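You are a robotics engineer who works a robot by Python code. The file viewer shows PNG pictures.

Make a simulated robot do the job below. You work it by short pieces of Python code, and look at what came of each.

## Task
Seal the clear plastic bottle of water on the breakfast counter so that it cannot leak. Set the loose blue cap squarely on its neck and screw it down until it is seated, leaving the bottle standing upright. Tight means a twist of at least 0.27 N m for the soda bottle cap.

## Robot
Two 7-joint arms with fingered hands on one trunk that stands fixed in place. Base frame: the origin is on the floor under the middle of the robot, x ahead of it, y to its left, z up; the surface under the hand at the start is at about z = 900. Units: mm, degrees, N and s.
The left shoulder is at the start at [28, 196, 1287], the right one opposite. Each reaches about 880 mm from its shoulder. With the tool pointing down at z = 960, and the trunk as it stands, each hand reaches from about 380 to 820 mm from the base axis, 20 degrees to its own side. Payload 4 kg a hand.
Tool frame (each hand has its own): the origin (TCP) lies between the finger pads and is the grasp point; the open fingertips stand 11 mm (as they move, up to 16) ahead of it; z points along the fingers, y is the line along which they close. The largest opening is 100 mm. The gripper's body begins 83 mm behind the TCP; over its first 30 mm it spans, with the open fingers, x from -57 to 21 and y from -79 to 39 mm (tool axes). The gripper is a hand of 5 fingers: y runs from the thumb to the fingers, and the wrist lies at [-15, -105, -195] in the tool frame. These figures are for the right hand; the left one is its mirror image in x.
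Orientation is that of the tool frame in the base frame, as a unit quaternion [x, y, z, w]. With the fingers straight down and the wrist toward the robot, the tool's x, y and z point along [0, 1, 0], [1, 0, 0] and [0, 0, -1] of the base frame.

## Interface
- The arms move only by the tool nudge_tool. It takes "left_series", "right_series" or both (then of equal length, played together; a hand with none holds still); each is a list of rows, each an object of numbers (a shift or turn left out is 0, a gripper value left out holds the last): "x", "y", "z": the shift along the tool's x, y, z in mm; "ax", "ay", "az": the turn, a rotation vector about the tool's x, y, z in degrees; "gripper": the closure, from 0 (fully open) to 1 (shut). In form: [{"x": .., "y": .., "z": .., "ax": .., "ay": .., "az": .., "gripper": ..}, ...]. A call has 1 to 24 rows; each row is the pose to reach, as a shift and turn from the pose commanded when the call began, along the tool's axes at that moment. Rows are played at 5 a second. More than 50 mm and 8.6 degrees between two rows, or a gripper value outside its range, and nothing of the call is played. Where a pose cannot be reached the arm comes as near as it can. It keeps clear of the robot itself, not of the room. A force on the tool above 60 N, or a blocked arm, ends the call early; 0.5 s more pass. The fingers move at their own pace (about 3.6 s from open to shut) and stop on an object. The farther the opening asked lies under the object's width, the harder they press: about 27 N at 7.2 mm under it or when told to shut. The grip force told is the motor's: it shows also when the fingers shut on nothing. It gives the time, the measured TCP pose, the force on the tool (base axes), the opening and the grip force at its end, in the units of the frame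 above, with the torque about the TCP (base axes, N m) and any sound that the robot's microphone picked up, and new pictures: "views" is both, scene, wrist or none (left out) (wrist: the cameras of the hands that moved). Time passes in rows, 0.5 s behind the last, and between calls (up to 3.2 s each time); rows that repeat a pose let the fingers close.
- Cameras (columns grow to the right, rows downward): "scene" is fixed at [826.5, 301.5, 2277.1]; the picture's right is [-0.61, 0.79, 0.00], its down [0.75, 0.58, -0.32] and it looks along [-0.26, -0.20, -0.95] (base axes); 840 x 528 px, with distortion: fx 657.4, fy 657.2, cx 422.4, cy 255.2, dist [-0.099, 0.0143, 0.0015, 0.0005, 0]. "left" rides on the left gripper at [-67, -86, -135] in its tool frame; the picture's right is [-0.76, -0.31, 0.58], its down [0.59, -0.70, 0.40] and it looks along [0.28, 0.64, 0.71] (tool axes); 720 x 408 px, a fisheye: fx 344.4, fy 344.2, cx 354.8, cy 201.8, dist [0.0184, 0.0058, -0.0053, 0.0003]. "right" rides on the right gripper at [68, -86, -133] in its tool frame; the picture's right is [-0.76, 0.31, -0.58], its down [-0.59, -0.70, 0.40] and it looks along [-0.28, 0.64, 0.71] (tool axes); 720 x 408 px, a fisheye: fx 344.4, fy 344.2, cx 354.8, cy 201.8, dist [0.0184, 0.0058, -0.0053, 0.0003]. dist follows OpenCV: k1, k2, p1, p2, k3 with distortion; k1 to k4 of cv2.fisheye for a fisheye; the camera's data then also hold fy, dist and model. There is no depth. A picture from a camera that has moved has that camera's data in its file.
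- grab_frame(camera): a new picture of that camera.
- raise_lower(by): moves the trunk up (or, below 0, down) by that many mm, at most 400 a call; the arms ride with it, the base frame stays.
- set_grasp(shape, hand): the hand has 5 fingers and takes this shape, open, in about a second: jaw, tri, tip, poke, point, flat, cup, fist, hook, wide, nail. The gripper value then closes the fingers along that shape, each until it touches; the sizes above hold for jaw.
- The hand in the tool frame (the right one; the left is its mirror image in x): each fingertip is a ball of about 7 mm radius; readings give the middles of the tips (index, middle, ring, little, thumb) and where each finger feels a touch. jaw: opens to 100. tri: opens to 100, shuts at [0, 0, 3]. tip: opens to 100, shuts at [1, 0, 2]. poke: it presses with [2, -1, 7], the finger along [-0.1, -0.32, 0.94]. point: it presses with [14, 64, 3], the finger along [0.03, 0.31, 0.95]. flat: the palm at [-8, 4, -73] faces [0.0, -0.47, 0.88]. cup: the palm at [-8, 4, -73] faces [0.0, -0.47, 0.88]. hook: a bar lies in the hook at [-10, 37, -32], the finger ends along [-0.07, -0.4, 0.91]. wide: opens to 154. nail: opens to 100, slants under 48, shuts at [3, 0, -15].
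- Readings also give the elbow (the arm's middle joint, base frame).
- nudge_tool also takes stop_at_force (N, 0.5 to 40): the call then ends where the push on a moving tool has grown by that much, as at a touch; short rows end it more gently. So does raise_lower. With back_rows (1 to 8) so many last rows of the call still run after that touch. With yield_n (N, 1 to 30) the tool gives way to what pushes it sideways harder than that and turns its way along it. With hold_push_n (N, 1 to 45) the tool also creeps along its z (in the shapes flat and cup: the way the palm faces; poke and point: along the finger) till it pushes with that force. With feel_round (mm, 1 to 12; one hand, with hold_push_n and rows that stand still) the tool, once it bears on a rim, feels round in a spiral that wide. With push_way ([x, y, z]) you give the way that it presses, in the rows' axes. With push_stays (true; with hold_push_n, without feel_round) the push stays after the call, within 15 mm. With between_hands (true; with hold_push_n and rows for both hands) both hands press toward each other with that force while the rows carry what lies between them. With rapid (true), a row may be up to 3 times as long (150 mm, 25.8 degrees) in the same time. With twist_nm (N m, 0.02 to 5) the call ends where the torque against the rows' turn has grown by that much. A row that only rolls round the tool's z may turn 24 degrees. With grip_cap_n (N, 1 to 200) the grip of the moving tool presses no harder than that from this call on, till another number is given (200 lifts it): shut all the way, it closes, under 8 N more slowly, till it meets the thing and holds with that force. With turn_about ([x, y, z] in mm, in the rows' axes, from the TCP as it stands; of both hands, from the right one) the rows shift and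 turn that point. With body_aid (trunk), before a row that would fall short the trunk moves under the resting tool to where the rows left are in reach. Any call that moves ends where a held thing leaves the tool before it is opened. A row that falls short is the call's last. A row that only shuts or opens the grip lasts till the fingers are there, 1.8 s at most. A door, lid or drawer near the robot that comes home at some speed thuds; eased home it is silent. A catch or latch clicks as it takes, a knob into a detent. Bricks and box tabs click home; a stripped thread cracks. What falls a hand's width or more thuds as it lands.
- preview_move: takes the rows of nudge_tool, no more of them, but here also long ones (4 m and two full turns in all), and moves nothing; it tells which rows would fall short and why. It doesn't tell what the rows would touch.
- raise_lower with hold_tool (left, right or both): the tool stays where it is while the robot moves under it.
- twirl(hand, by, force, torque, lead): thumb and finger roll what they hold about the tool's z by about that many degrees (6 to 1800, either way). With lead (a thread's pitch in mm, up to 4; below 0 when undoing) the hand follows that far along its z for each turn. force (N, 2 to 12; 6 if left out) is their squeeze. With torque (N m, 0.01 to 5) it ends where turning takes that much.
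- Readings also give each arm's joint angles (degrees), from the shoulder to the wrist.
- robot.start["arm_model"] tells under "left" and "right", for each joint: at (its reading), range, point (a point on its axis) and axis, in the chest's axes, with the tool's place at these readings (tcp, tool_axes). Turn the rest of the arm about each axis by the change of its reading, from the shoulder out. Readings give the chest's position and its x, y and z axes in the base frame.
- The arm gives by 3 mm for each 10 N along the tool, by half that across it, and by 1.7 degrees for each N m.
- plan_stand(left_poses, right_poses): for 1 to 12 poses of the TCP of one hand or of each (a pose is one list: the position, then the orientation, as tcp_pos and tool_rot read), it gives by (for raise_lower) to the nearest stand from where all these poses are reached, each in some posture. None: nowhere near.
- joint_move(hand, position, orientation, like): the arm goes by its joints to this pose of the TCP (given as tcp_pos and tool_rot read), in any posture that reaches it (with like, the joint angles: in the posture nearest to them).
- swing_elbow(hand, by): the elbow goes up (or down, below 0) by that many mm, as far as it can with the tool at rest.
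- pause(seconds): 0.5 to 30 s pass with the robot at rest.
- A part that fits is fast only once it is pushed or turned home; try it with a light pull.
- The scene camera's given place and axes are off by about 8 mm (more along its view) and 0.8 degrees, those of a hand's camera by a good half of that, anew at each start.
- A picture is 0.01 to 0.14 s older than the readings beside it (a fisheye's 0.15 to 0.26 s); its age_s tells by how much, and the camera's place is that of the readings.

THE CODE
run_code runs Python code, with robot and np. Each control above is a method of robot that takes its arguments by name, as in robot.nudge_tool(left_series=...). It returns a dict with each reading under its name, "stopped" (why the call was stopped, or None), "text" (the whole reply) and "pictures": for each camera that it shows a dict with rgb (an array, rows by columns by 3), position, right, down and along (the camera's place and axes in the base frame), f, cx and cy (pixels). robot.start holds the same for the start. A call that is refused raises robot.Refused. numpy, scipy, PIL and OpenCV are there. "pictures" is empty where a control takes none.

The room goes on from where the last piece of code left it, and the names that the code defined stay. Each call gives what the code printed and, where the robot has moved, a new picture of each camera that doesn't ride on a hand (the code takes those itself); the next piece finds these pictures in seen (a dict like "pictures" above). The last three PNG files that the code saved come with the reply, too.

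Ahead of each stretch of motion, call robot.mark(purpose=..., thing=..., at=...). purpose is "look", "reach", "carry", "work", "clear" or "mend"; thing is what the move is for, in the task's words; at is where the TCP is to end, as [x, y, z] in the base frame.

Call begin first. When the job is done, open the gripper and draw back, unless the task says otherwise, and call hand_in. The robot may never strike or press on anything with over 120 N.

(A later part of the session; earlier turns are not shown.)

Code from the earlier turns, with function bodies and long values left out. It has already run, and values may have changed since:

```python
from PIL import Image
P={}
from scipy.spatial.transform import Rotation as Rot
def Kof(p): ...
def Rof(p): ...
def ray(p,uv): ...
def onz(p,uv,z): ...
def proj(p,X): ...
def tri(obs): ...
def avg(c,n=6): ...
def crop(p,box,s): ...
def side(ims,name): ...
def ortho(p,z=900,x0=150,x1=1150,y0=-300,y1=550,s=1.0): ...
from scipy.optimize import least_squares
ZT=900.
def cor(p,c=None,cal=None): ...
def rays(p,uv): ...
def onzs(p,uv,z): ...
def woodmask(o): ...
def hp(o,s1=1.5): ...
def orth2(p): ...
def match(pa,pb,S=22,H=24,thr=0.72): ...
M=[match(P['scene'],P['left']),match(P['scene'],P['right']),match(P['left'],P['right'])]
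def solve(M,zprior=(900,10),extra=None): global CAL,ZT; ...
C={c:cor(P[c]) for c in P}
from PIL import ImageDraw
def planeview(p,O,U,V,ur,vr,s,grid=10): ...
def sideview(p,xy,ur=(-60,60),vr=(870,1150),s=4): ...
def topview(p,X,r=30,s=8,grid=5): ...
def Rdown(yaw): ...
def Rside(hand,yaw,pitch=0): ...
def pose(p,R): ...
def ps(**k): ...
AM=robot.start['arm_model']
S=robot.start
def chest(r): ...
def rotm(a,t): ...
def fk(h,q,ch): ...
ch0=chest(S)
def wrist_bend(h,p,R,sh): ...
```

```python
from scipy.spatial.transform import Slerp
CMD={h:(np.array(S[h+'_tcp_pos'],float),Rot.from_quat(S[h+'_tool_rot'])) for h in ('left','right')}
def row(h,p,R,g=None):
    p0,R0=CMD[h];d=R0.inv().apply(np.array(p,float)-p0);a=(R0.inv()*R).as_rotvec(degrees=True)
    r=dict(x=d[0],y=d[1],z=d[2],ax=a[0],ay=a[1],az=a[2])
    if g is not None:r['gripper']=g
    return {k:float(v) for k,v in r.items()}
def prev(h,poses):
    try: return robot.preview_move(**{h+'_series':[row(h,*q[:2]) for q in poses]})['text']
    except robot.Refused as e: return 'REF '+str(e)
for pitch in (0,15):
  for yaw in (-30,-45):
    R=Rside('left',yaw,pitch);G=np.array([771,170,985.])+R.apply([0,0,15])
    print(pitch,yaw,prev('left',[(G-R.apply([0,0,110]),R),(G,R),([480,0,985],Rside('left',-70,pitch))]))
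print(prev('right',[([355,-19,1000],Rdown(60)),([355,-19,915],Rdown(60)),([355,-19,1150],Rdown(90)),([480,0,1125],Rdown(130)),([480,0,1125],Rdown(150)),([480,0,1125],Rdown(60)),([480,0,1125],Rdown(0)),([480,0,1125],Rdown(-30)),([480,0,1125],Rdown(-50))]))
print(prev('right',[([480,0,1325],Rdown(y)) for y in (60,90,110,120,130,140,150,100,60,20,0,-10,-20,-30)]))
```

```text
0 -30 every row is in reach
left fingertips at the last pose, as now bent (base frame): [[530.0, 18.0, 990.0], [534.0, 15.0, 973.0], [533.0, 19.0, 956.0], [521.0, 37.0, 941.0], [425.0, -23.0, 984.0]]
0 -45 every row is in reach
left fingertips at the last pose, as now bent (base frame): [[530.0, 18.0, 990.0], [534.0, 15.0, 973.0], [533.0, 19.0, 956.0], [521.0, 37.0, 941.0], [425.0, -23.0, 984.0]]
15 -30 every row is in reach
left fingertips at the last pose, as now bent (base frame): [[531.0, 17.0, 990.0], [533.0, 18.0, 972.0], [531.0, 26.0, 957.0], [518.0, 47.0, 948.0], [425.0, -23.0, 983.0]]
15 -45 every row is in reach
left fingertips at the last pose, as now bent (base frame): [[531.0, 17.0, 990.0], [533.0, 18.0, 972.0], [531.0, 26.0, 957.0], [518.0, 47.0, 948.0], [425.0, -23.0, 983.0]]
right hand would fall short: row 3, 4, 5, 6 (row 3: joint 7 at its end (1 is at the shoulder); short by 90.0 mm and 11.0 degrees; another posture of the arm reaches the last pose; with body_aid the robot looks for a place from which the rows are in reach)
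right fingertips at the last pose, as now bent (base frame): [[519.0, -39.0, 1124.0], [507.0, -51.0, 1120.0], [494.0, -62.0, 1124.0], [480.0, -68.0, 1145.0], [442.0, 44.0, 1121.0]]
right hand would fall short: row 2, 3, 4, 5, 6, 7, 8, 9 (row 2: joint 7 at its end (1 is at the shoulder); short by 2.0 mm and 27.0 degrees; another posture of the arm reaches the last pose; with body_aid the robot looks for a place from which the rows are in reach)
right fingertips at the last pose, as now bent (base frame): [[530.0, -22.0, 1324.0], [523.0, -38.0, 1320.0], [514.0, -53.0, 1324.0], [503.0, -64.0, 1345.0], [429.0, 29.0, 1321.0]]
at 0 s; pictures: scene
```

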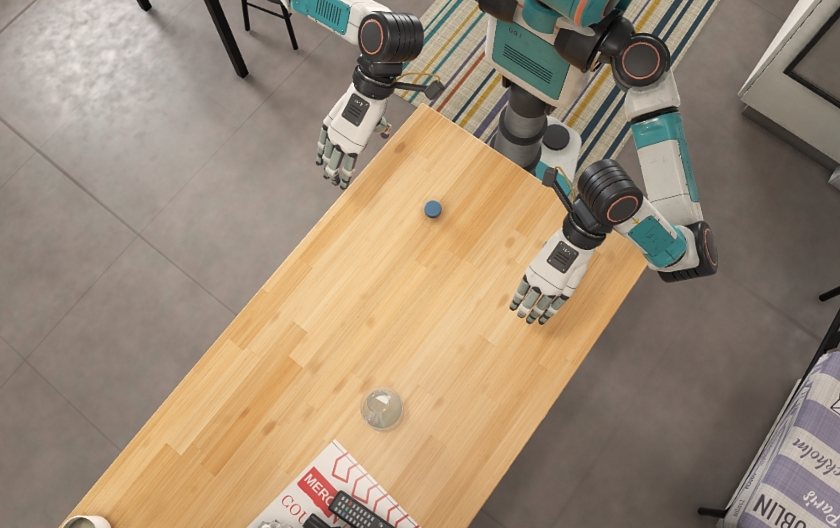

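```python
def ik(h,p,R,q0,ch,ez=None):
    Rm=R.as_matrix();p=np.array(p,float)-Rm@np.array([0,10,2.5])
    def f(q):
        P_,R_,pts,_=fk(h,q,ch)
        return np.r_[P_-p,5*Rot.from_matrix(R_.T@Rm).as_rotvec(degrees=True),0.01*(q-q0),0.0 if ez is None else 0.05*(pts[3][2]-ez)]
    s=least_squares(f,np.array(q0,float));return s.x,fk(h,s.x,ch)[2][3],np.linalg.norm(s.fun[:6])
qa=np.array(S['right_joint angles']);qb=qa.copy();qb[4]+=180;qb[5]*=-1;qb[6]+=180
for ez in (1300,1400):
  for q0 in (qa,qb):
    print('ez',ez)
    for seq in ((0,30,60,90,120,150),(0,-30,-50)):
        q=q0
        for y in seq:
            q,e,err=ik('right',[490,20,1122],Rdown(y),q,ch0,ez);print(y,np.round(q),np.round(e),round(err,1))
q=np.array(S['left_joint angles'])
for p,R in (([700,230,985],Rside('left',-40)),([780,160,985],Rside('left',-40)),([490,20,985],Rside('left',-70))):
    q,e,err=ik('left',p,R,q,ch0,1100);print(np.round(q),np.round(e),round(err,1))
```

```text
ez 1300
0 [  93.   25.  -86.  116. -123.   93.  -91.] [ 352. -312. 1300.] 0.0
30 [  94.   34.  -87.  117. -117.   72. -123.] [ 330. -361. 1300.] 0.0
60 [  94.   37.  -87.  109.  -96.   57. -166.] [ 319. -379. 1300.] 0.0
90 [  94.   34.  -88.   96.  -69.   61. -212.] [ 330. -360. 1300.] 0.0
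120 [  94.   25.  -88.   79.  -55.   78. -248.] [ 352. -312. 1300.] 0.0
150 [  93.   13.  -88.   63.  -53.   99. -276.] [ 369. -245. 1300.] 0.0
0 [  93.   25.  -86.  116. -123.   93.  -91.] [ 352. -312. 1300.] 0.0
-30 [  93.   15.  -87.  107. -120.  112.  -65.] [ 367. -253. 1300.] 0.0
-50 [  93.    9.  -87.   98. -114.  120.  -49.] [ 371. -217. 1300.] 0.0
ez 1300
0 [ 93.  25. -86. 116.  57. -93.  89.] [ 352. -312. 1300.] 0.0
30 [ 94.  34. -87. 117.  63. -72.  57.] [ 330. -361. 1300.] 0.0
60 [ 94.  37. -87. 109.  84. -57.  14.] [ 319. -379. 1300.] 0.0
90 [ 94.  34. -88.  96. 111. -61. -32.] [ 330. -360. 1300.] 0.0
120 [ 94.  25. -88.  79. 125. -78. -68.] [ 352. -312. 1300.] 0.0
150 [ 93.  13. -88.  63. 127. -99. -96.] [ 369. -245. 1300.] 0.0
0 [ 93.  25. -86. 116.  57. -93.  89.] [ 352. -312. 1300.] 0.0
-30 [  93.   15.  -86.  107.   60. -112.  115.] [ 367. -253. 1300.] 0.0
-50 [  93.    9.  -87.   98.   65. -120.  131.] [ 371. -217. 1300.] 0.0
ez 1400
0 [ 113.   23. -107.  116. -114.   76.  -82.] [ 336. -301. 1399.] 0.0
30 [ 115.   31. -111.  117. -110.   54. -114.] [ 316. -347. 1400.] 0.0
60 [ 116.   34. -115.  109.  -83.   37. -166.] [ 307. -363. 1400.] 0.0
90 [ 115.   29. -118.   96.  -43.   44. -226.] [ 319. -341. 1399.] 0.0
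120 [ 114.   20. -121.   79.  -25.   65. -265.] [ 340. -287. 1399.] 0.0
150 [ 114.    7. -128.   63.  -17.   86. -295.] [ 353. -212. 1399.] 0.0
0 [ 113.   23. -107.  116. -114.   76.  -82.] [ 336. -301. 1399.] 0.0
-30 [ 112.   13. -106.  107. -105.   93.  -57.] [ 350. -242. 1400.] 0.0
-50 [ 112.    6. -107.   98.  -96.  101.  -43.] [ 353. -205. 1400.] 0.0
ez 1400
0 [ 113.   23. -107.  116.   66.  -76.   98.] [ 336. -301. 1399.] 0.0
30 [ 115.   31. -111.  117.   70.  -54.   66.] [ 316. -347. 1400.] 0.0
60 [ 116.   34. -115.  109.   97.  -37.   14.] [ 307. -363. 1400.] 0.0
90 [ 115.   29. -118.   96.  137.  -44.  -46.] [ 319. -341. 1399.] 0.0
120 [ 114.   20. -121.   79.  155.  -65.  -85.] [ 340. -287. 1399.] 0.0
150 [ 114.    7. -129.   63.  163.  -86. -115.] [ 353. -212. 1399.] 0.0
0 [ 113.   23. -107.  116.   66.  -76.   98.] [ 336. -301. 1399.] 0.0
-30 [ 112.   12. -106.  107.   75.  -93.  123.] [ 350. -241. 1400.] 0.0
-50 [ 112.    6. -107.   98.   84. -101.  137.] [ 353. -205. 1400.] 0.0
[ 45.  43. -72.  78. -60. -37. 217.] [ 221.  411. 1099.] 0.0
[ 55.  26. -77.  55. -61. -34. 222.] [ 290.  319. 1100.] 0.0
[ 44.  48. -90. 110. -69. -42. 211.] [ 196.  432. 1100.] 0.0
at 0 s; pictures: none, as the robot has not moved
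```

```python
for yaw,ez in ((30,1250),(60,1250),(60,1150),(80,1200),(100,1200)):
    q,e,err=ik('right',[355,-19,1010],Rdown(yaw),[60,45,-70,115,80,-50,10],ch0,ez);print(yaw,np.round(q),np.round(e),round(err,1))
    for t in (.2,.4,.5,.6,.8):
        p,R,pts,_=fk('right',qa+(q-qa)*t,ch0);print('   ',t,np.round(p),np.round(R[:,2],2),'cam',np.round(p+R@[68,-76,-133]))
for pitch in (0,10):
    R=Rside('left',-70,pitch);T=np.array([500,40,992.])+R.apply([0,0,10])
    p=dict(P['left']);R0=CMD['left'][1];D=R*R0.inv()
    p['position']=T+D.apply(P['left']['position']-CMD['left'][0])
    for k in ('right','down','along'):p[k]=D.apply(P['left'][k])
    print(pitch,p['position'],proj(p,[[500,40,1114],[500,40,1160],[500,40,903]]))
```

```text
30 [  85.   42. -102.  143.   37.  -75.   79.] [ 301. -403. 1249.] 0.0
    0.2 [ 380.   75. 1272.] [-0.45  0.7  -0.56] cam [ 405.   27. 1431.]
    0.4 [ 332.  142. 1320.] [-0.2   0.94  0.28] cam [ 431.   12. 1354.]
    0.5 [ 355.  150. 1328.] [0.23 0.89 0.4 ] cam [ 420.    0. 1290.]
    0.6 [ 391.  143. 1304.] [0.62 0.75 0.2 ] cam [ 383.   -7. 1230.]
    0.8 [ 425.   88. 1165.] [ 0.68  0.36 -0.64] cam [ 287.   -6. 1173.]
60 [ 84.  50. -99. 137.  55. -52.  36.] [ 269. -439. 1249.] 0.0
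    0.2 [ 378.   51. 1268.] [-0.5   0.62 -0.61] cam [ 404.   16. 1430.]
    0.4 [ 332.  113. 1320.] [-0.36  0.9   0.23] cam [ 440.   -5. 1371.]
    0.5 [ 358.  121. 1335.] [0.05 0.9  0.44] cam [ 444.  -21. 1313.]
    0.6 [ 402.  115. 1317.] [0.49 0.81 0.33] cam [ 426.  -37. 1250.]
    0.8 [ 449.   65. 1177.] [ 0.76  0.43 -0.49] cam [ 334.  -57. 1165.]
60 [ 56.  48. -68. 137.  55. -68.  23.] [ 239. -431. 1150.] 0.0
    0.2 [ 372.   67. 1285.] [-0.53  0.66 -0.52] cam [ 401.   12. 1441.]
    0.4 [ 341.  115. 1372.] [-0.34  0.82  0.46] cam [ 445.  -15. 1392.]
    0.5 [ 383.  109. 1393.] [0.12 0.73 0.67] cam [ 456.  -30. 1333.]
    0.6 [ 441.   92. 1368.] [0.6  0.6  0.53] cam [ 442.  -41. 1266.]
    0.8 [ 486.   42. 1194.] [ 0.85  0.31 -0.43] cam [ 351.  -52. 1168.]
80 [ 69.  50. -81. 130.  76. -56.  -2.] [ 256. -439. 1200.] 0.0
    0.2 [ 368.   55. 1282.] [-0.57  0.6  -0.56] cam [ 400.   11. 1441.]
    0.4 [ 340.  108. 1368.] [-0.42  0.82  0.39] cam [ 450.  -14. 1401.]
    0.5 [ 386.  107. 1389.] [0.02 0.77 0.63] cam [ 470.  -32. 1346.]
    0.6 [ 449.   93. 1365.] [0.52 0.67 0.54] cam [ 466.  -48. 1277.]
    0.8 [ 500.   44. 1187.] [ 0.84  0.36 -0.4 ] cam [ 383.  -74. 1165.]
100 [ 71.  47. -80. 121.  93. -60. -31.] [ 270. -425. 1200.] 0.0
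    0.2 [ 363.   59. 1292.] [-0.62  0.57 -0.54] cam [ 397.   12. 1449.]
    0.4 [ 352.  109. 1395.] [-0.46  0.76  0.45] cam [ 461.  -15. 1422.]
    0.5 [ 414.  105. 1416.] [0.01 0.71 0.7 ] cam [ 492.  -35. 1368.]
    0.6 [ 489.   88. 1381.] [0.53 0.6  0.6 ] cam [ 500.  -54. 1294.]
    0.8 [ 534.   38. 1175.] [ 0.87  0.32 -0.37] cam [ 422.  -86. 1163.]
0 [ 375.71448177  126.26741673 1059.88801555] [[552.77950526  99.9681787 ]
 [619.46118347  45.54925211]
 [231.15804693 335.20976886]]
10 [ 380.38852282  113.42559446 1080.31487129] [[540.85478521  68.92452288]
 [611.04147284  -2.96736095]
 [252.21543384 338.12633136]]
at 0 s; pictures: none, as the robot has not moved
```

```python
ys=[40,50,55,60,65,70,75,80,40,0,-20,-30,-40,-50,-60,-70]
print(list(enumerate(ys,4)))
for W in ([480,0],[500,40],[520,80],[540,40],[560,60],[480,100]):
    t=prev('right',[([355,-19,1000],Rdown(30)),([355,-19,915],Rdown(30)),([380,-10,1150],Rdown(40))]+[(W+[1122],Rdown(y)) for y in ys])
    print(W,t.split('\n')[0])
```

```text
[(4, 40), (5, 50), (6, 55), (7, 60), (8, 65), (9, 70), (10, 75), (11, 80), (12, 40), (13, 0), (14, -20), (15, -30), (16, -40), (17, -50), (18, -60), (19, -70)]
[480, 0] right hand would fall short: row 9, 10, 11, 12 (row 9: joint 7 at its end (1 is at the shoulder); short by 0.0 mm and 6.0 degrees; another posture of the arm reaches the last pose; with body_aid the robot looks for a place from which the rows are in reach)
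[500, 40] right hand would fall short: row 9, 10, 11, 12 (row 9: joint 7 at its end (1 is at the shoulder); short by 0.0 mm and 5.0 degrees; another posture of the arm reaches the last pose; with body_aid the robot looks for a place from which the rows are in reach)
[520, 80] right hand would fall short: row 9, 10, 11, 12 (row 9: joint 7 at its end (1 is at the shoulder); short by 0.0 mm and 6.0 degrees; another posture of the arm reaches the last pose; with body_aid the robot looks for a place from which the rows are in reach)
[540, 40] right hand would fall short: row 8, 9, 10, 11, 12 (row 8: joint 7 at its end (1 is at the shoulder); short by 0.0 mm and 5.0 degrees; another posture of the arm reaches the last pose; with body_aid the robot looks for a place from which the rows are in reach)
[560, 60] right hand would fall short: row 8, 9, 10, 11, 12 (row 8: joint 7 at its end (1 is at the shoulder); short by 1.0 mm and 7.0 degrees; another posture of the arm reaches the last pose; with body_aid the robot looks for a place from which the rows are in reach)
[480, 100] right hand would fall short: row 10, 11 (row 10: joint 7 at its end (1 is at the shoulder); short by 0.0 mm and 5.0 degrees; another posture of the arm reaches the last pose; with body_aid the robot looks for a place from which the rows are in reach)
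at 0 s; pictures: scene
```

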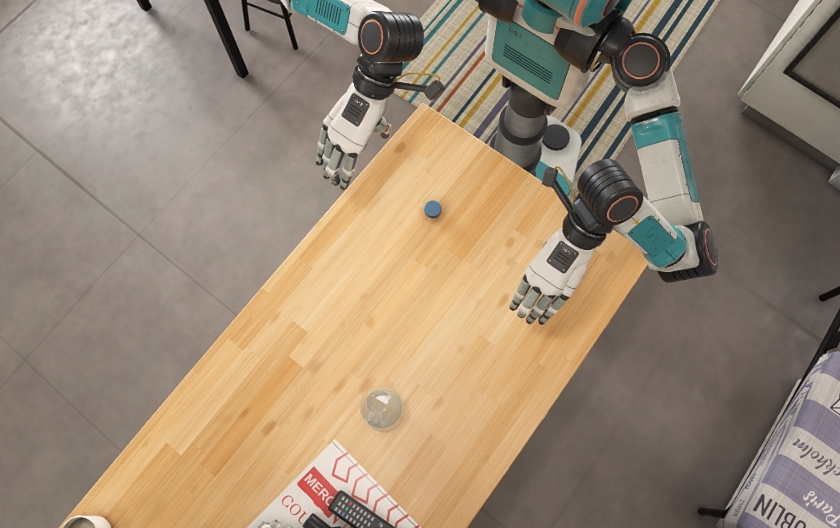

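```python
def ease(n,a=0.25):
    t=np.linspace(0,1,2001);v=np.minimum(1,np.minimum(t,1-t)/a+0.05);s=np.cumsum(v);s=(s-s[0])/(s[-1]-s[0])
    return np.interp(np.arange(1,n+1)/n,t,s)
def bez(pts,t):
    pts=[np.array(p,float) for p in pts]
    while len(pts)>1: pts=[a*(1-t)+b*t for a,b in zip(pts[:-1],pts[1:])]
    return pts[0]
def path(h,ctrl,R1,n,a=0.25):
    p0,R0=CMD[h];pts=[p0]+list(ctrl)
    tt=np.linspace(0,1,201);c=np.array([bez(pts,t) for t in tt]);L=np.r_[0,np.cumsum(np.linalg.norm(np.diff(c,axis=0),axis=1))]+1e-9*tt
    sl=Slerp([0,1],Rot.concatenate([R0,R1]))
    return [(bez(pts,np.interp(s*L[-1],L,tt)),sl(min(1,s))) for s in ease(n,a)]
LAST=S
def meas(h,r=None):
    r=r or LAST;return np.array(r[h+'_tcp_pos'],float),Rot.from_quat(r[h+'_tool_rot'])
def show(r,hs=('left','right')):
    print('t',r['time_s'],'stopped',r['stopped'],{k:v for k,v in r.items() if k not in S})
    for h in hs:
        p,R=meas(h,r)
        print(h,p,'cmd-err',np.round(p-CMD[h][0],1),np.round((R*CMD[h][1].inv()).as_rotvec(degrees=True),2),'F',r[h+'_contact_force'],'T',r[h+'_wrist_torque'],'w',r[h+'_grip_width'],'g',r[h+'_gripper_force'],'\n  tips',r[h+'_fingertips'],'\n  q',r[h+'_joint angles'],'elbow',r[h+'_elbow'])
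def go(left=None,right=None,**k):
    global LAST
    a={}
    for h,ps_ in (('left',left),('right',right)):
        if ps_:a[h+'_series']=[row(h,*q) for q in ps_]
    r=robot.nudge_tool(**a,**k);LAST=r
    for h,ps_ in (('left',left),('right',right)):
        if ps_: CMD[h]=(np.array(ps_[-1][0],float),ps_[-1][1]) if not (r['stopped'] or 'hold_push_n' in k or 'yield_n' in k) else meas(h,r)
    show(r,[h for h,x in (('left',left),('right',right)) if x]);return r
B=np.array([771.,171.])
RL=Rside('left',-40,5);ap=np.array([np.cos(np.radians(-40)),np.sin(np.radians(-40)),0])
pre=np.r_[B,994]-85*ap
pl=path('left',[pre-110*ap+[0,0,20],pre],RL,22)
print((CMD['left'][1].inv()*RL).magnitude()*57.3)
t=prev('left',pl);print(t)
if t.startswith('every'):
    robot.mark(purpose='reach',thing='clear plastic bottle of water',at=[float(v) for v in np.r_[B,992]+9*ap])
    r=go(left=pl)
    L1=avg('left',4);L1['cam']='left';Image.fromarray(L1['rgb']).resize((1440,816),Image.BICUBIC).save('l.png')
```

```text
96.21434648717855
every row is in reach
left fingertips at the last pose, as now bent (base frame): [[740.0, 267.0, 999.0], [744.0, 267.0, 982.0], [740.0, 271.0, 965.0], [720.0, 281.0, 952.0], [670.0, 178.0, 993.0]]
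t 5.5 stopped None {"left joints allow a turn about the tool's z of": [80.0, -150.0]}
left [705.9 224.7 992.9] cmd-err [ 0.  -0.9 -1.1] [ 0.02 -0.18  0.1 ] F [0.1, 0.0, -0.4] T [0.01, 0.02, 0.0] w 100.0 g 0.0 
  tips [[-5.3, 55.0, -0.1], [11.5, 56.6, 4.3], [28.0, 58.4, -0.2], [42.9, 53.3, -21.2], [0.3, -57.9, 2.4]] 
  q [19.8, 9.7, 0.4, 80.8, 29.6, -13.7, 66.8] elbow [161.4, 251.7, 974.9]
at 6 s; pictures: scene, l.png
```

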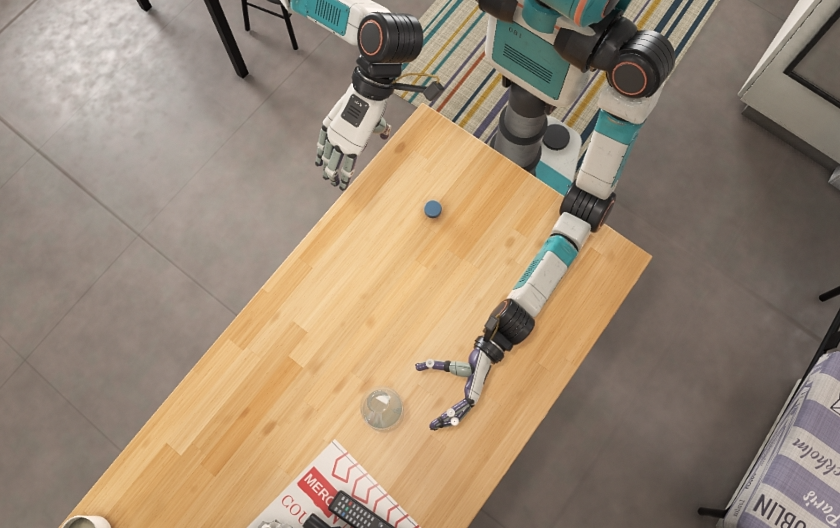

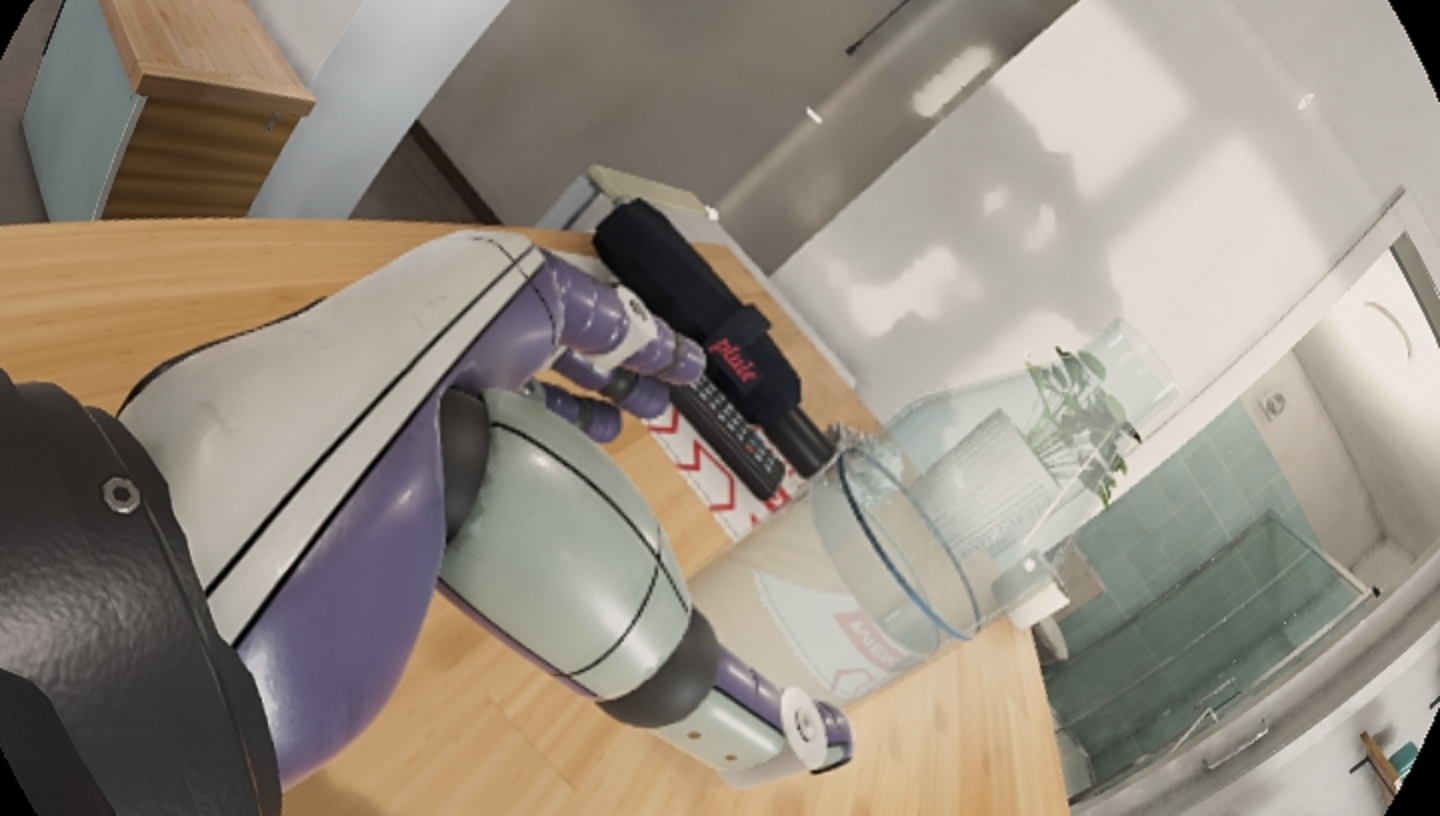

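```python
print(LAST['chest position'],LAST['trunk travel left (down, up)'])
print('edge',onz(C['scene'],(421,104),ZT),onz(C['scene'],(651,257),ZT))
S1=avg('scene',4);S1['cam']='scene';R1=avg('right',4);R1['cam']='right'
for a,b in ((P['left'],L1),(P['right'],L1)):
    m=match(a,b,S=16,H=16)
    if m: M.append(m);print(len(m[2]))
solve(M)
C={c:cor(P[c]) for c in P}
print('neck',tri([(C['left'],(402.8,57)),(C['right'],(198.3,39.2)),(C['scene'],(377.7,401.2))]))
def tipsW(h,r=None):
    r=r or LAST;p,R=meas(h,r);return p+R.apply(np.array(r[h+'_fingertips']))
def marks(p,box,s,pts,col=(255,0,0),rad=3):
    im=crop(p,box,s);d=ImageDraw.Draw(im)
    for u,v in proj(p,pts):
        x,y=(u+.5-box[0])*s,(v+.5-box[1])*s;d.ellipse([x-rad,y-rad,x+rad,y+rad],outline=col)
    return im
side([sideview(cor(L1),B),sideview(C['right'],B),marks(cor(S1),(350,340,490,450),6,tipsW('left'))],'zoom.png')
marks(cor(R1),(0,20,260,220),5,tipsW('left')).save('zoom2.png')
```

```text
[17.1, 0.6, 1287.7] [-484.0, 263.0]
edge [ 151.91170361 -205.5642141   903.14483638] [149.66593513 434.19851297 903.14483638]
5
8
{'scene': array([-1.25,  2.2 ,  6.88, -0.11,  0.41,  0.36]), 'left': array([-1.51,  2.8 , -3.83, -0.21, -0.12,  0.09]), 'right': array([ 6.45, -1.65,  5.11,  0.09,  0.18,  0.09])} 904.2783283397113 
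sd [3.38 3.75 4.87 0.15 0.13 0.1  1.14 1.18 2.27 0.07 0.07 0.08 1.48 1.68
 1.87 0.08 0.08 0.09 1.93]
scene left 45 [0.13 0.28]
scene right 35 [0.17 0.31]
left right 40 [0.16 0.27]
left left 5 [0.46 4.8 ]
right left 8 [0.68 4.  ]
neck (array([ 771.90114113,  168.25749572, 1115.30974226]), [np.float64(0.9), np.float64(0.7), np.float64(0.4)])
at 6 s; pictures: zoom.png, zoom2.png
```

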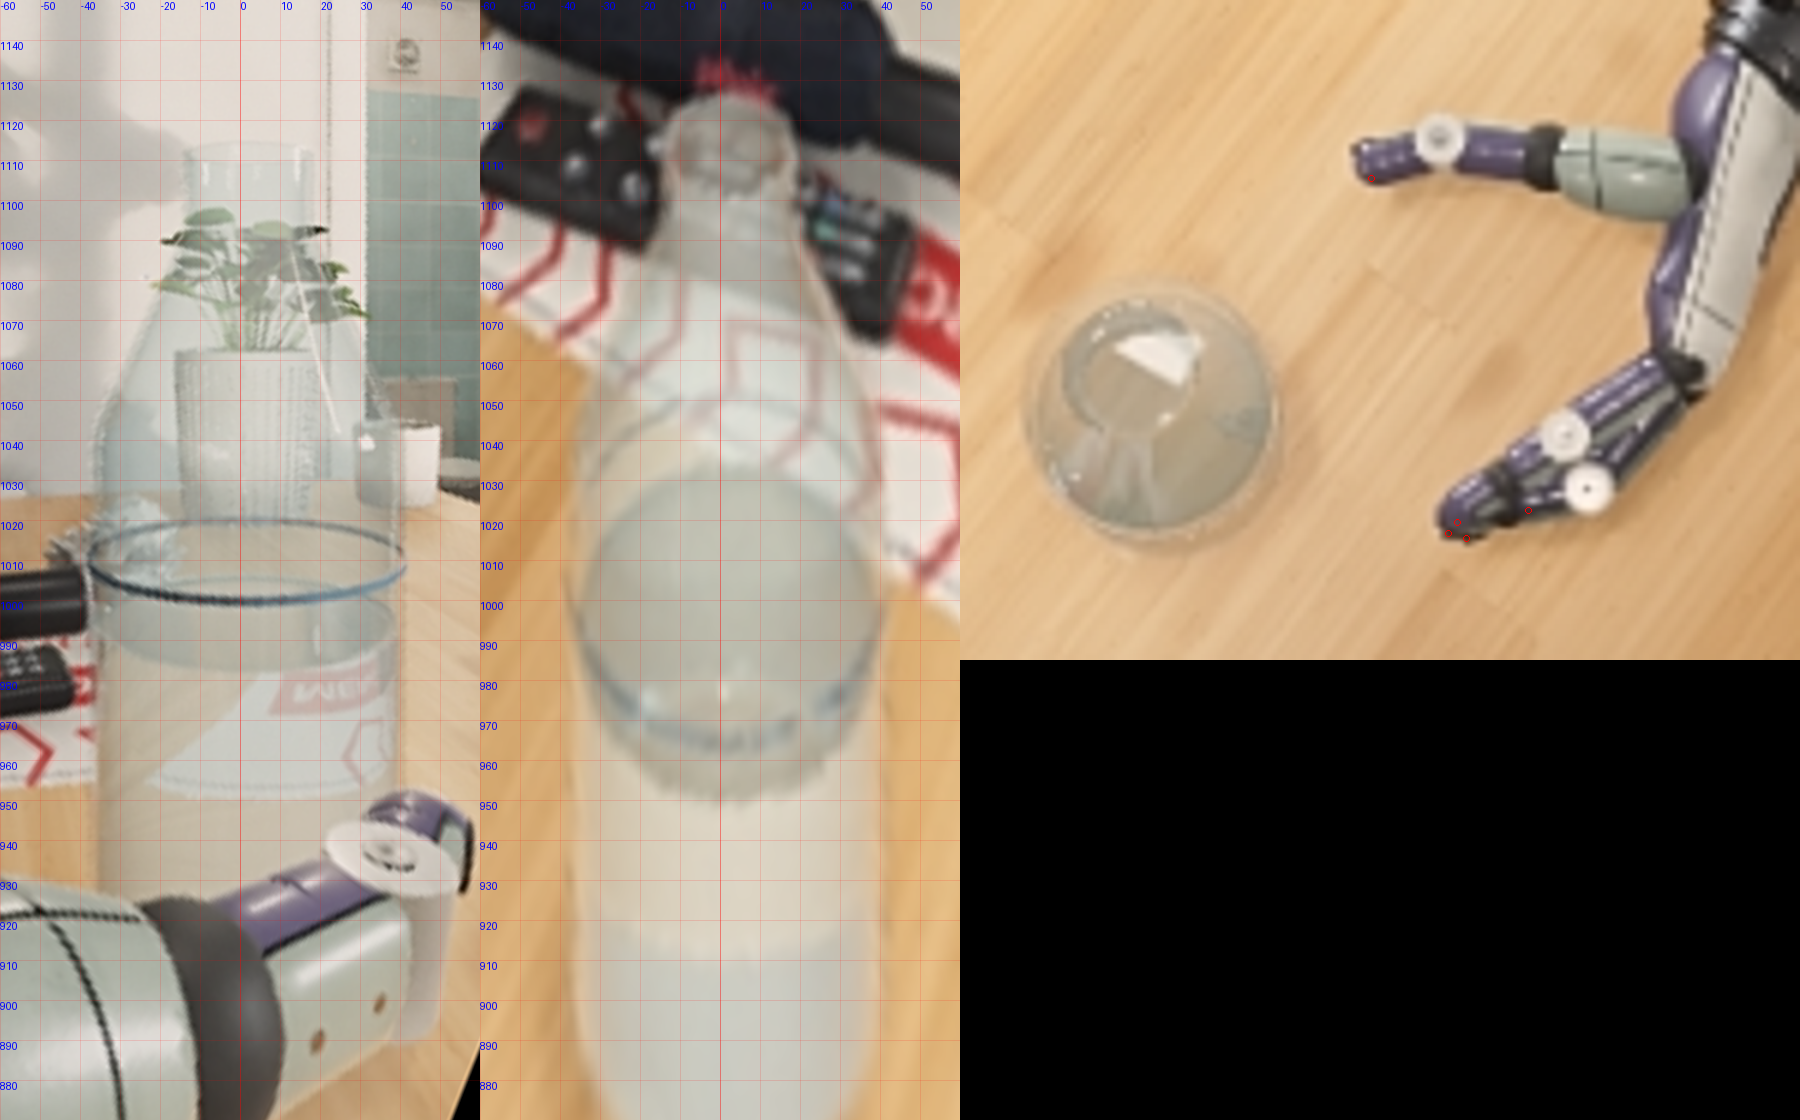

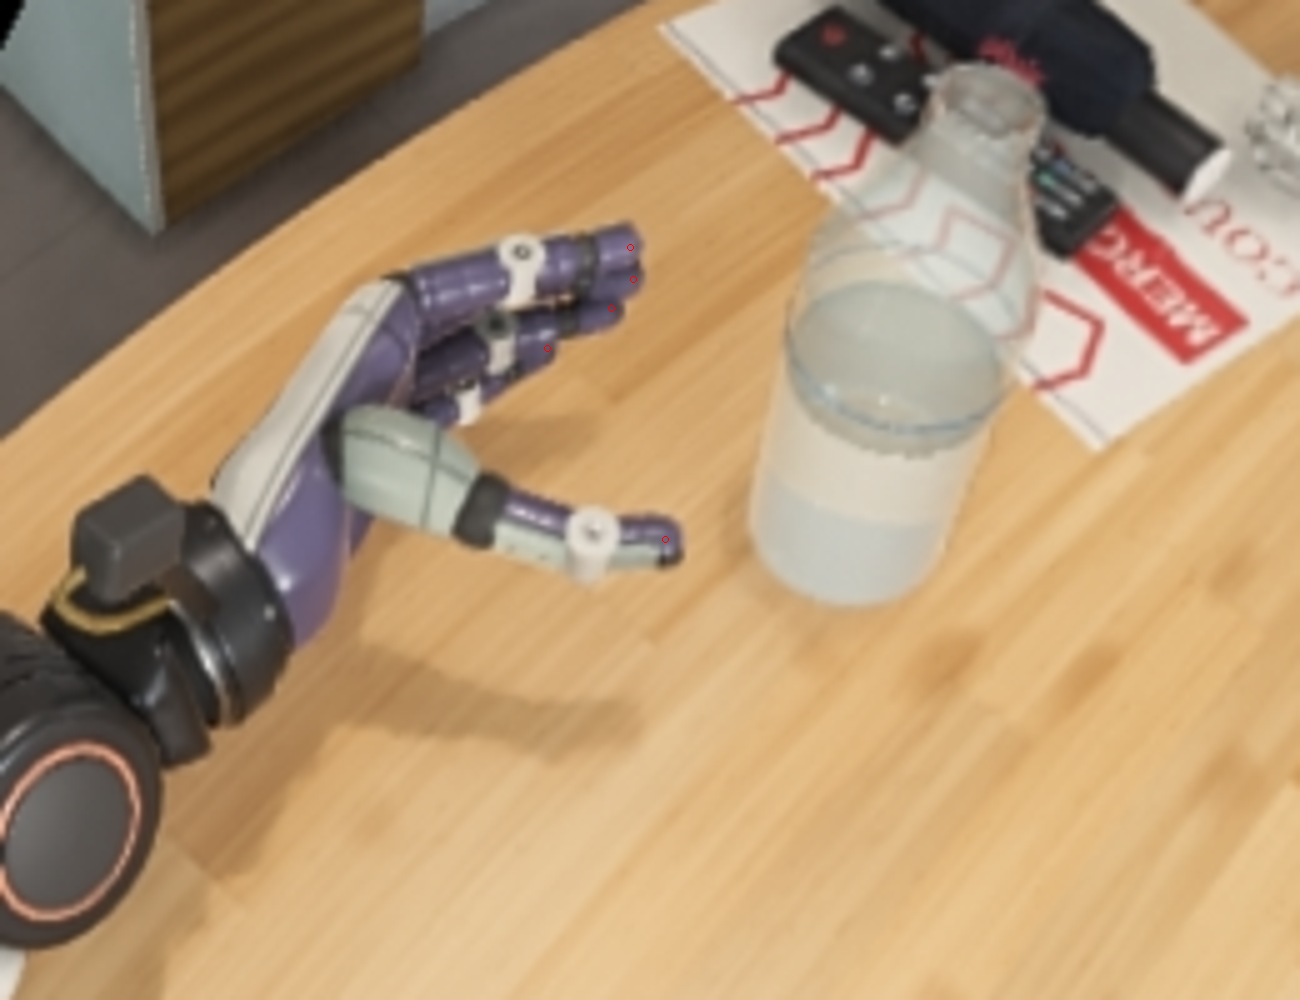

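```python
def balls(p,box,s,pts,r=7):
    im=crop(p,box,s);d=ImageDraw.Draw(im)
    for X in pts:
        v=X-p['position'];v/=np.linalg.norm(v);a=np.cross(v,[.3,.5,.8]);a/=np.linalg.norm(a);b=np.cross(v,a)
        t=np.linspace(0,2*np.pi,40);uv=proj(p,X+r*(np.outer(np.cos(t),a)+np.outer(np.sin(t),b)))
        d.line([((u+.5-box[0])*s,(w+.5-box[1])*s) for u,w in uv],fill=(255,0,0))
    return im
side([balls(cor(L1),(260,130,460,408),4,tipsW('left')),balls(cor(R1),(250,130,470,408),4,tipsW('right'))],'zoom.png')
side([balls(cor(S1),(405,350,475,440),10,tipsW('left')),balls(cor(S1),(305,110,400,200),10,tipsW('right'))],'zoom2.png')
```

```text
at 6 s; pictures: zoom.png, zoom2.png
```

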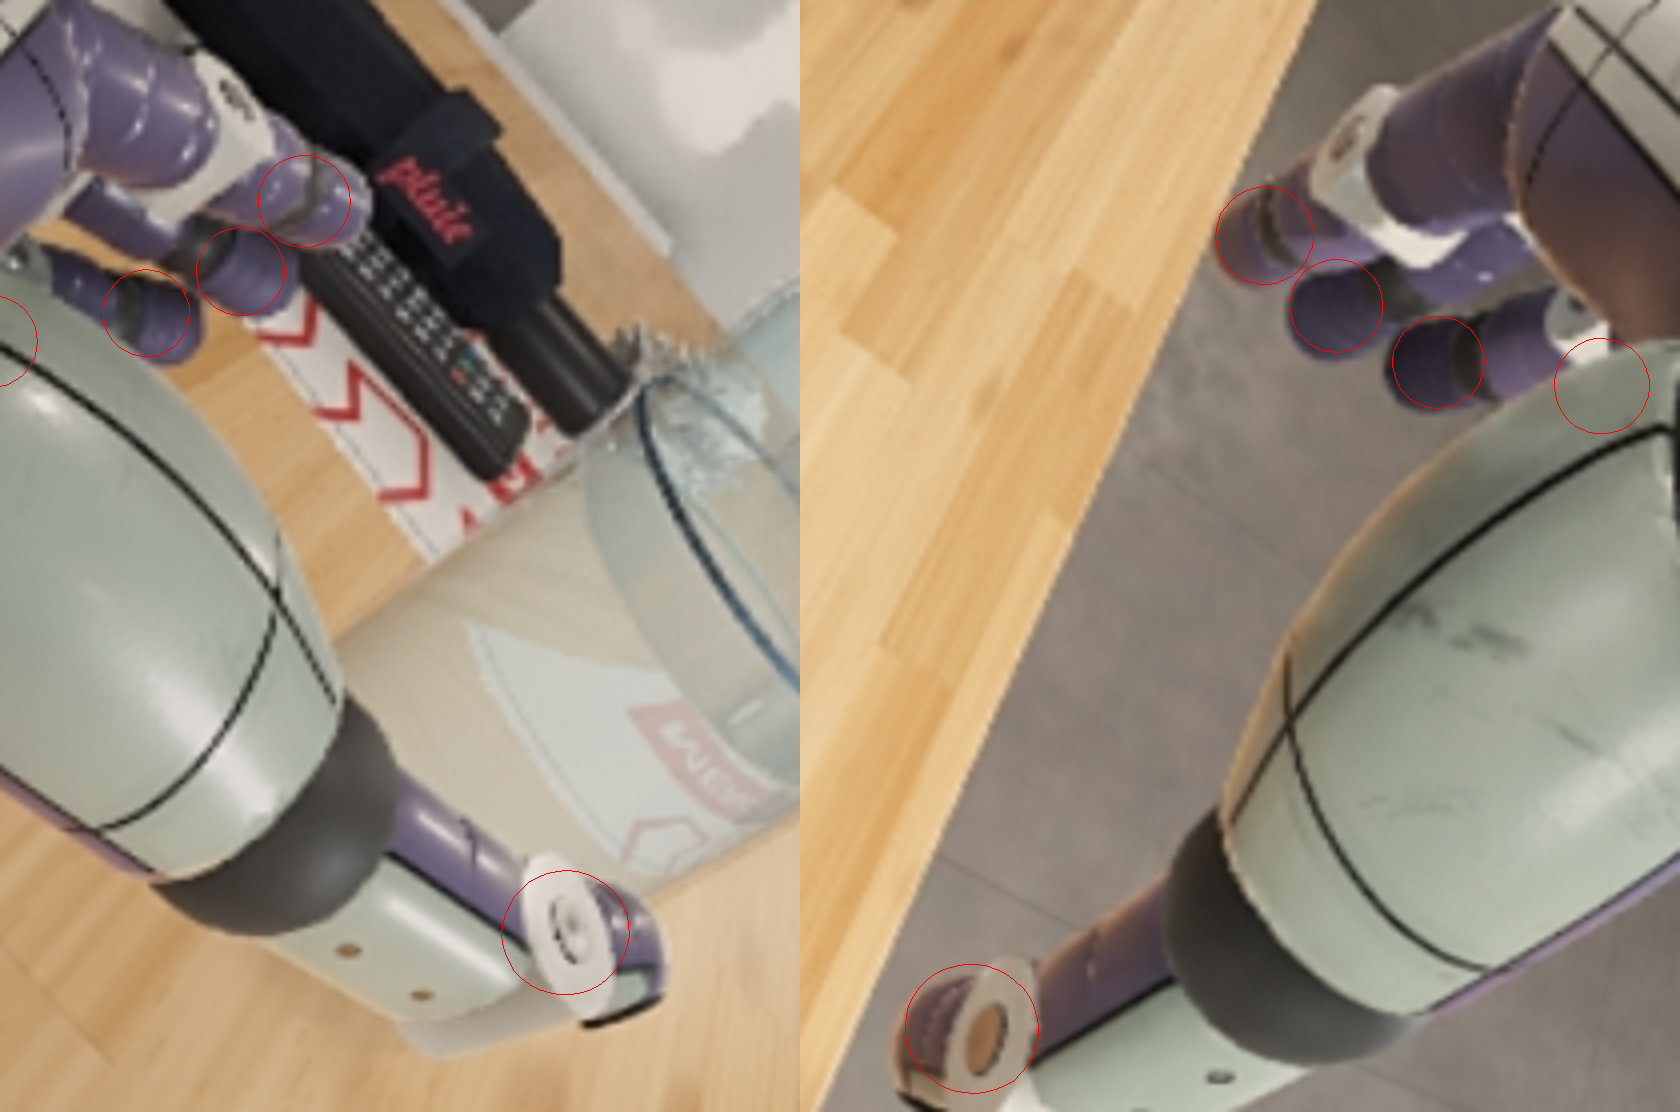

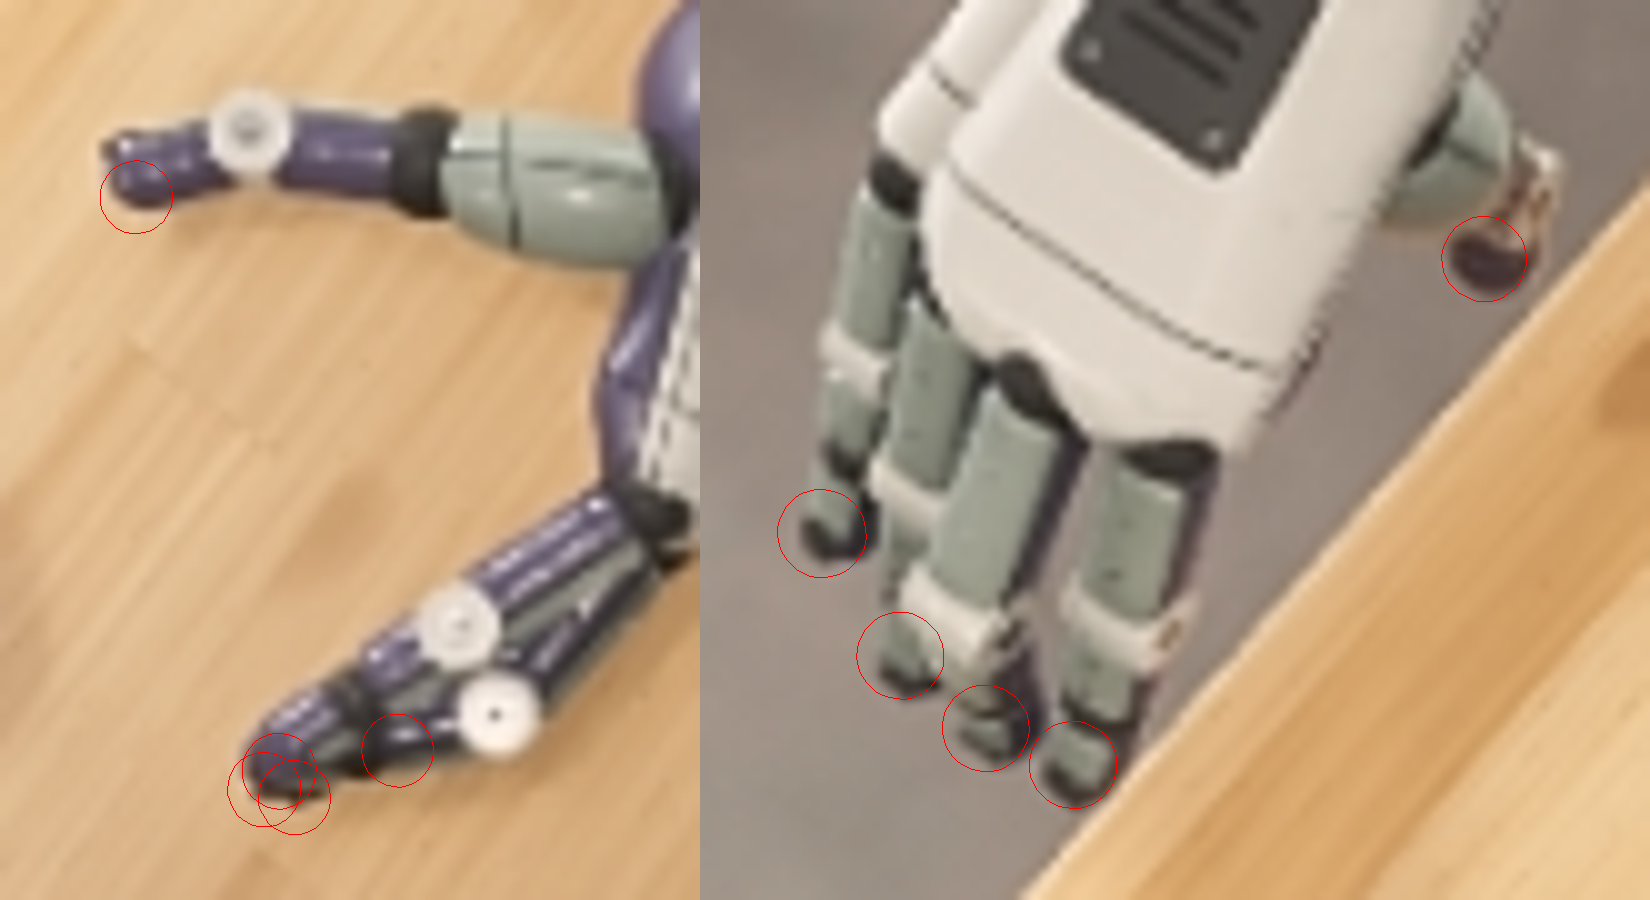

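```python
cs=cor(S1);tw=tipsW('left')
th=onz(cs,(418.8,366.5),tw[4,2]);mi=onz(cs,(432,426),tw[1,2]);bo=onz(cs,(381.5,407.6),1010)
off=((th-tw[4])+(mi-tw[1]))/2;print(th-tw[4],mi-tw[1],bo)
BL=(bo-off*0.85)[:2];print('bottle in left-arm frame',BL, 'in tool',RL.inv().apply(np.r_[BL,990]-meas('left')[0]))
r=robot.swing_elbow(hand='left',by=110);LAST=r;show(r,['left'])
G=np.r_[BL,990]+7*ap
W=np.array([510.,60.]);YW=-65
RW=Rside('left',YW,5);apW=np.array([np.cos(np.radians(YW)),np.sin(np.radians(YW)),0])
print(prev('left',[(G,RL),(G+[0,0,25],RL),(np.r_[W,1015]+7*apW,RW),(np.r_[W,990]+7*apW,RW)]))
```

```text
[-5.03448155 -2.14792054  0.        ] [-4.9142586  -1.12386873  0.        ] [ 772.27853264  169.53673713 1010.        ]
bottle in left-arm frame [776.50674721 170.92724757] in tool [-4.83759812  4.19282408 88.56776798]
t 7.6 stopped None {'left hand out of reach, approached as far as the arm can': 'row 1'}
left [706.  224.2 993.1] cmd-err [ 0.1 -1.4 -0.9] [ 0.02 -0.18  0.1 ] F [0.0, 0.4, 0.2] T [-0.01, -0.01, 0.04] w 100.0 g 0.1 
  tips [[-5.3, 55.0, -0.1], [11.5, 56.6, 4.3], [28.0, 58.4, -0.2], [42.9, 53.3, -21.2], [0.3, -57.9, 2.4]] 
  q [25.8, 31.1, -29.8, 81.1, -40.4, -17.5, 165.6] elbow [175.6, 360.2, 1019.4]
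every row is in reach
left fingertips at the last pose, as now bent (base frame): [[562.0, 76.0, 995.0], [565.0, 74.0, 978.0], [563.0, 80.0, 961.0], [549.0, 98.0, 948.0], [460.0, 26.0, 989.0]]
at 8 s; pictures: scene
```

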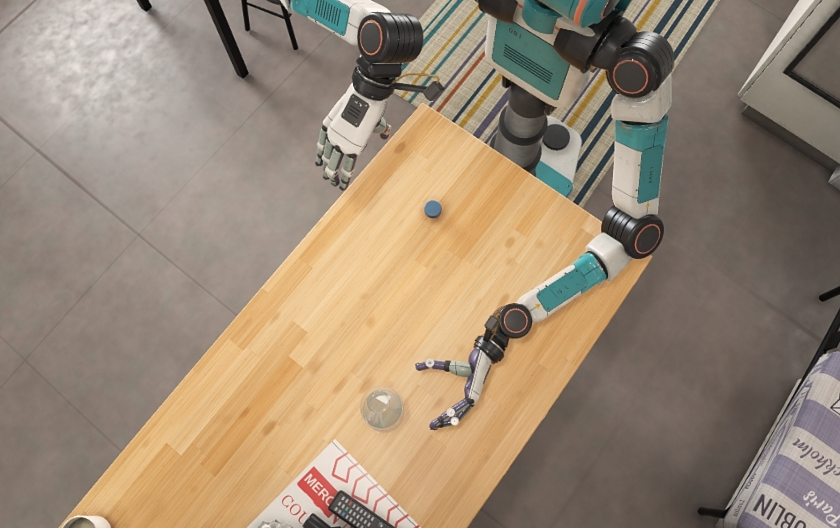

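```python
robot.mark(purpose='reach',thing='clear plastic bottle of water',at=[float(v) for v in G])
pl=path('left',[G-60*ap,G-30*ap,G],RL,8)
pl=[(p,R,0.0) for p,R in pl]+[(G,RL,1.0)]
r=go(left=pl,grip_cap_n=22)
print(r['text'])
L2=avg('left',4);L2['cam']='left';S2=avg('scene',4);S2['cam']='scene';R2=avg('right',4);R2['cam']='right'
Image.fromarray(L2['rgb']).resize((1440,816),Image.BICUBIC).save('l.png')
side([sideview(cor(L2),B),sideview(cor(R2),B),crop(S2,(340,350,470,460),6)],'zoom.png')
```

```text
t 12.6 stopped None {'left_touch': [[-6.8, 36.0, -25.3], [11.0, 40.3, 0.9], [28.0, 40.0, 1.0], None, [0.7, -36.5, 2.8]], "left joints allow a turn about the tool's z of": [0.0, -110.0]}
left [781.6 164.1 988.4] cmd-err [-0.3 -2.3 -1.6] [-0.06 -0.15  0.02] F [0.7, -0.6, -2.7] T [-0.01, -0.07, -0.01] w 72.1 g 22.1 
  tips [[-5.0, 47.5, 2.0], [11.3, 44.5, 4.0], [27.6, 44.6, 0.4], [42.9, 49.4, -17.8], [0.1, -41.5, 4.0]] 
  q [35.7, 11.2, -18.4, 59.4, -43.0, -7.6, 149.5] elbow [242.1, 255.1, 1022.7]
time_s: 12.6
left_tcp_pos: [781.6, 164.1, 988.4]
left_tool_rot: [0.252, 0.692, -0.231, 0.636]
left_contact_force: [0.7, -0.6, -2.7]
left_wrist_torque: [-0.01, -0.07, -0.01]
left_grip_width: 72.1
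left_gripper_force: 22.1
left_shape: jaw
left_fingertips: [[-5.0, 47.5, 2.0], [11.3, 44.5, 4.0], [27.6, 44.6, 0.4], [42.9, 49.4, -17.8], [0.1, -41.5, 4.0]]
left_touch: [[-6.8, 36.0, -25.3], [11.0, 40.3, 0.9], [28.0, 40.0, 1.0], -, [0.7, -36.5, 2.8]]
left_joint angles: [35.7, 11.2, -18.4, 59.4, -43.0, -7.6, 149.5]
left_elbow: [242.1, 255.1, 1022.7]
right_tcp_pos: [495.8, -72.4, 1308.3]
right_tool_rot: [0.707, 0.707, 0.001, 0.001]
right_contact_force: [-0.4, -0.2, 0.2]
right_wrist_torque: [-0.02, 0.0, 0.03]
right_grip_width: 99.9
right_gripper_force: 0.0
right_shape: jaw
right_fingertips: [[6.2, 54.9, -0.2], [-10.9, 57.2, 4.2], [-28.4, 56.9, -0.4], [-43.8, 53.9, -20.8], [0.2, -58.6, 3.5]]
right_joint angles: [109.4, 35.7, -72.6, 110.2, -103.0, 100.6, -109.1]
right_elbow: [304.9, -372.6, 1383.6]
left joints allow a turn about the tool's z of: [0.0, -110.0]
trunk travel left (down, up): [-484.0, 263.0]
chest position: [17.9, -0.7, 1285.5]
chest axes: [[0.9994, 0.0001, -0.0332], [-0.0001, 1.0, 0.0], [0.0332, 0.0, 0.9994]]
at 13 s; pictures: scene, l.png, zoom.png
```

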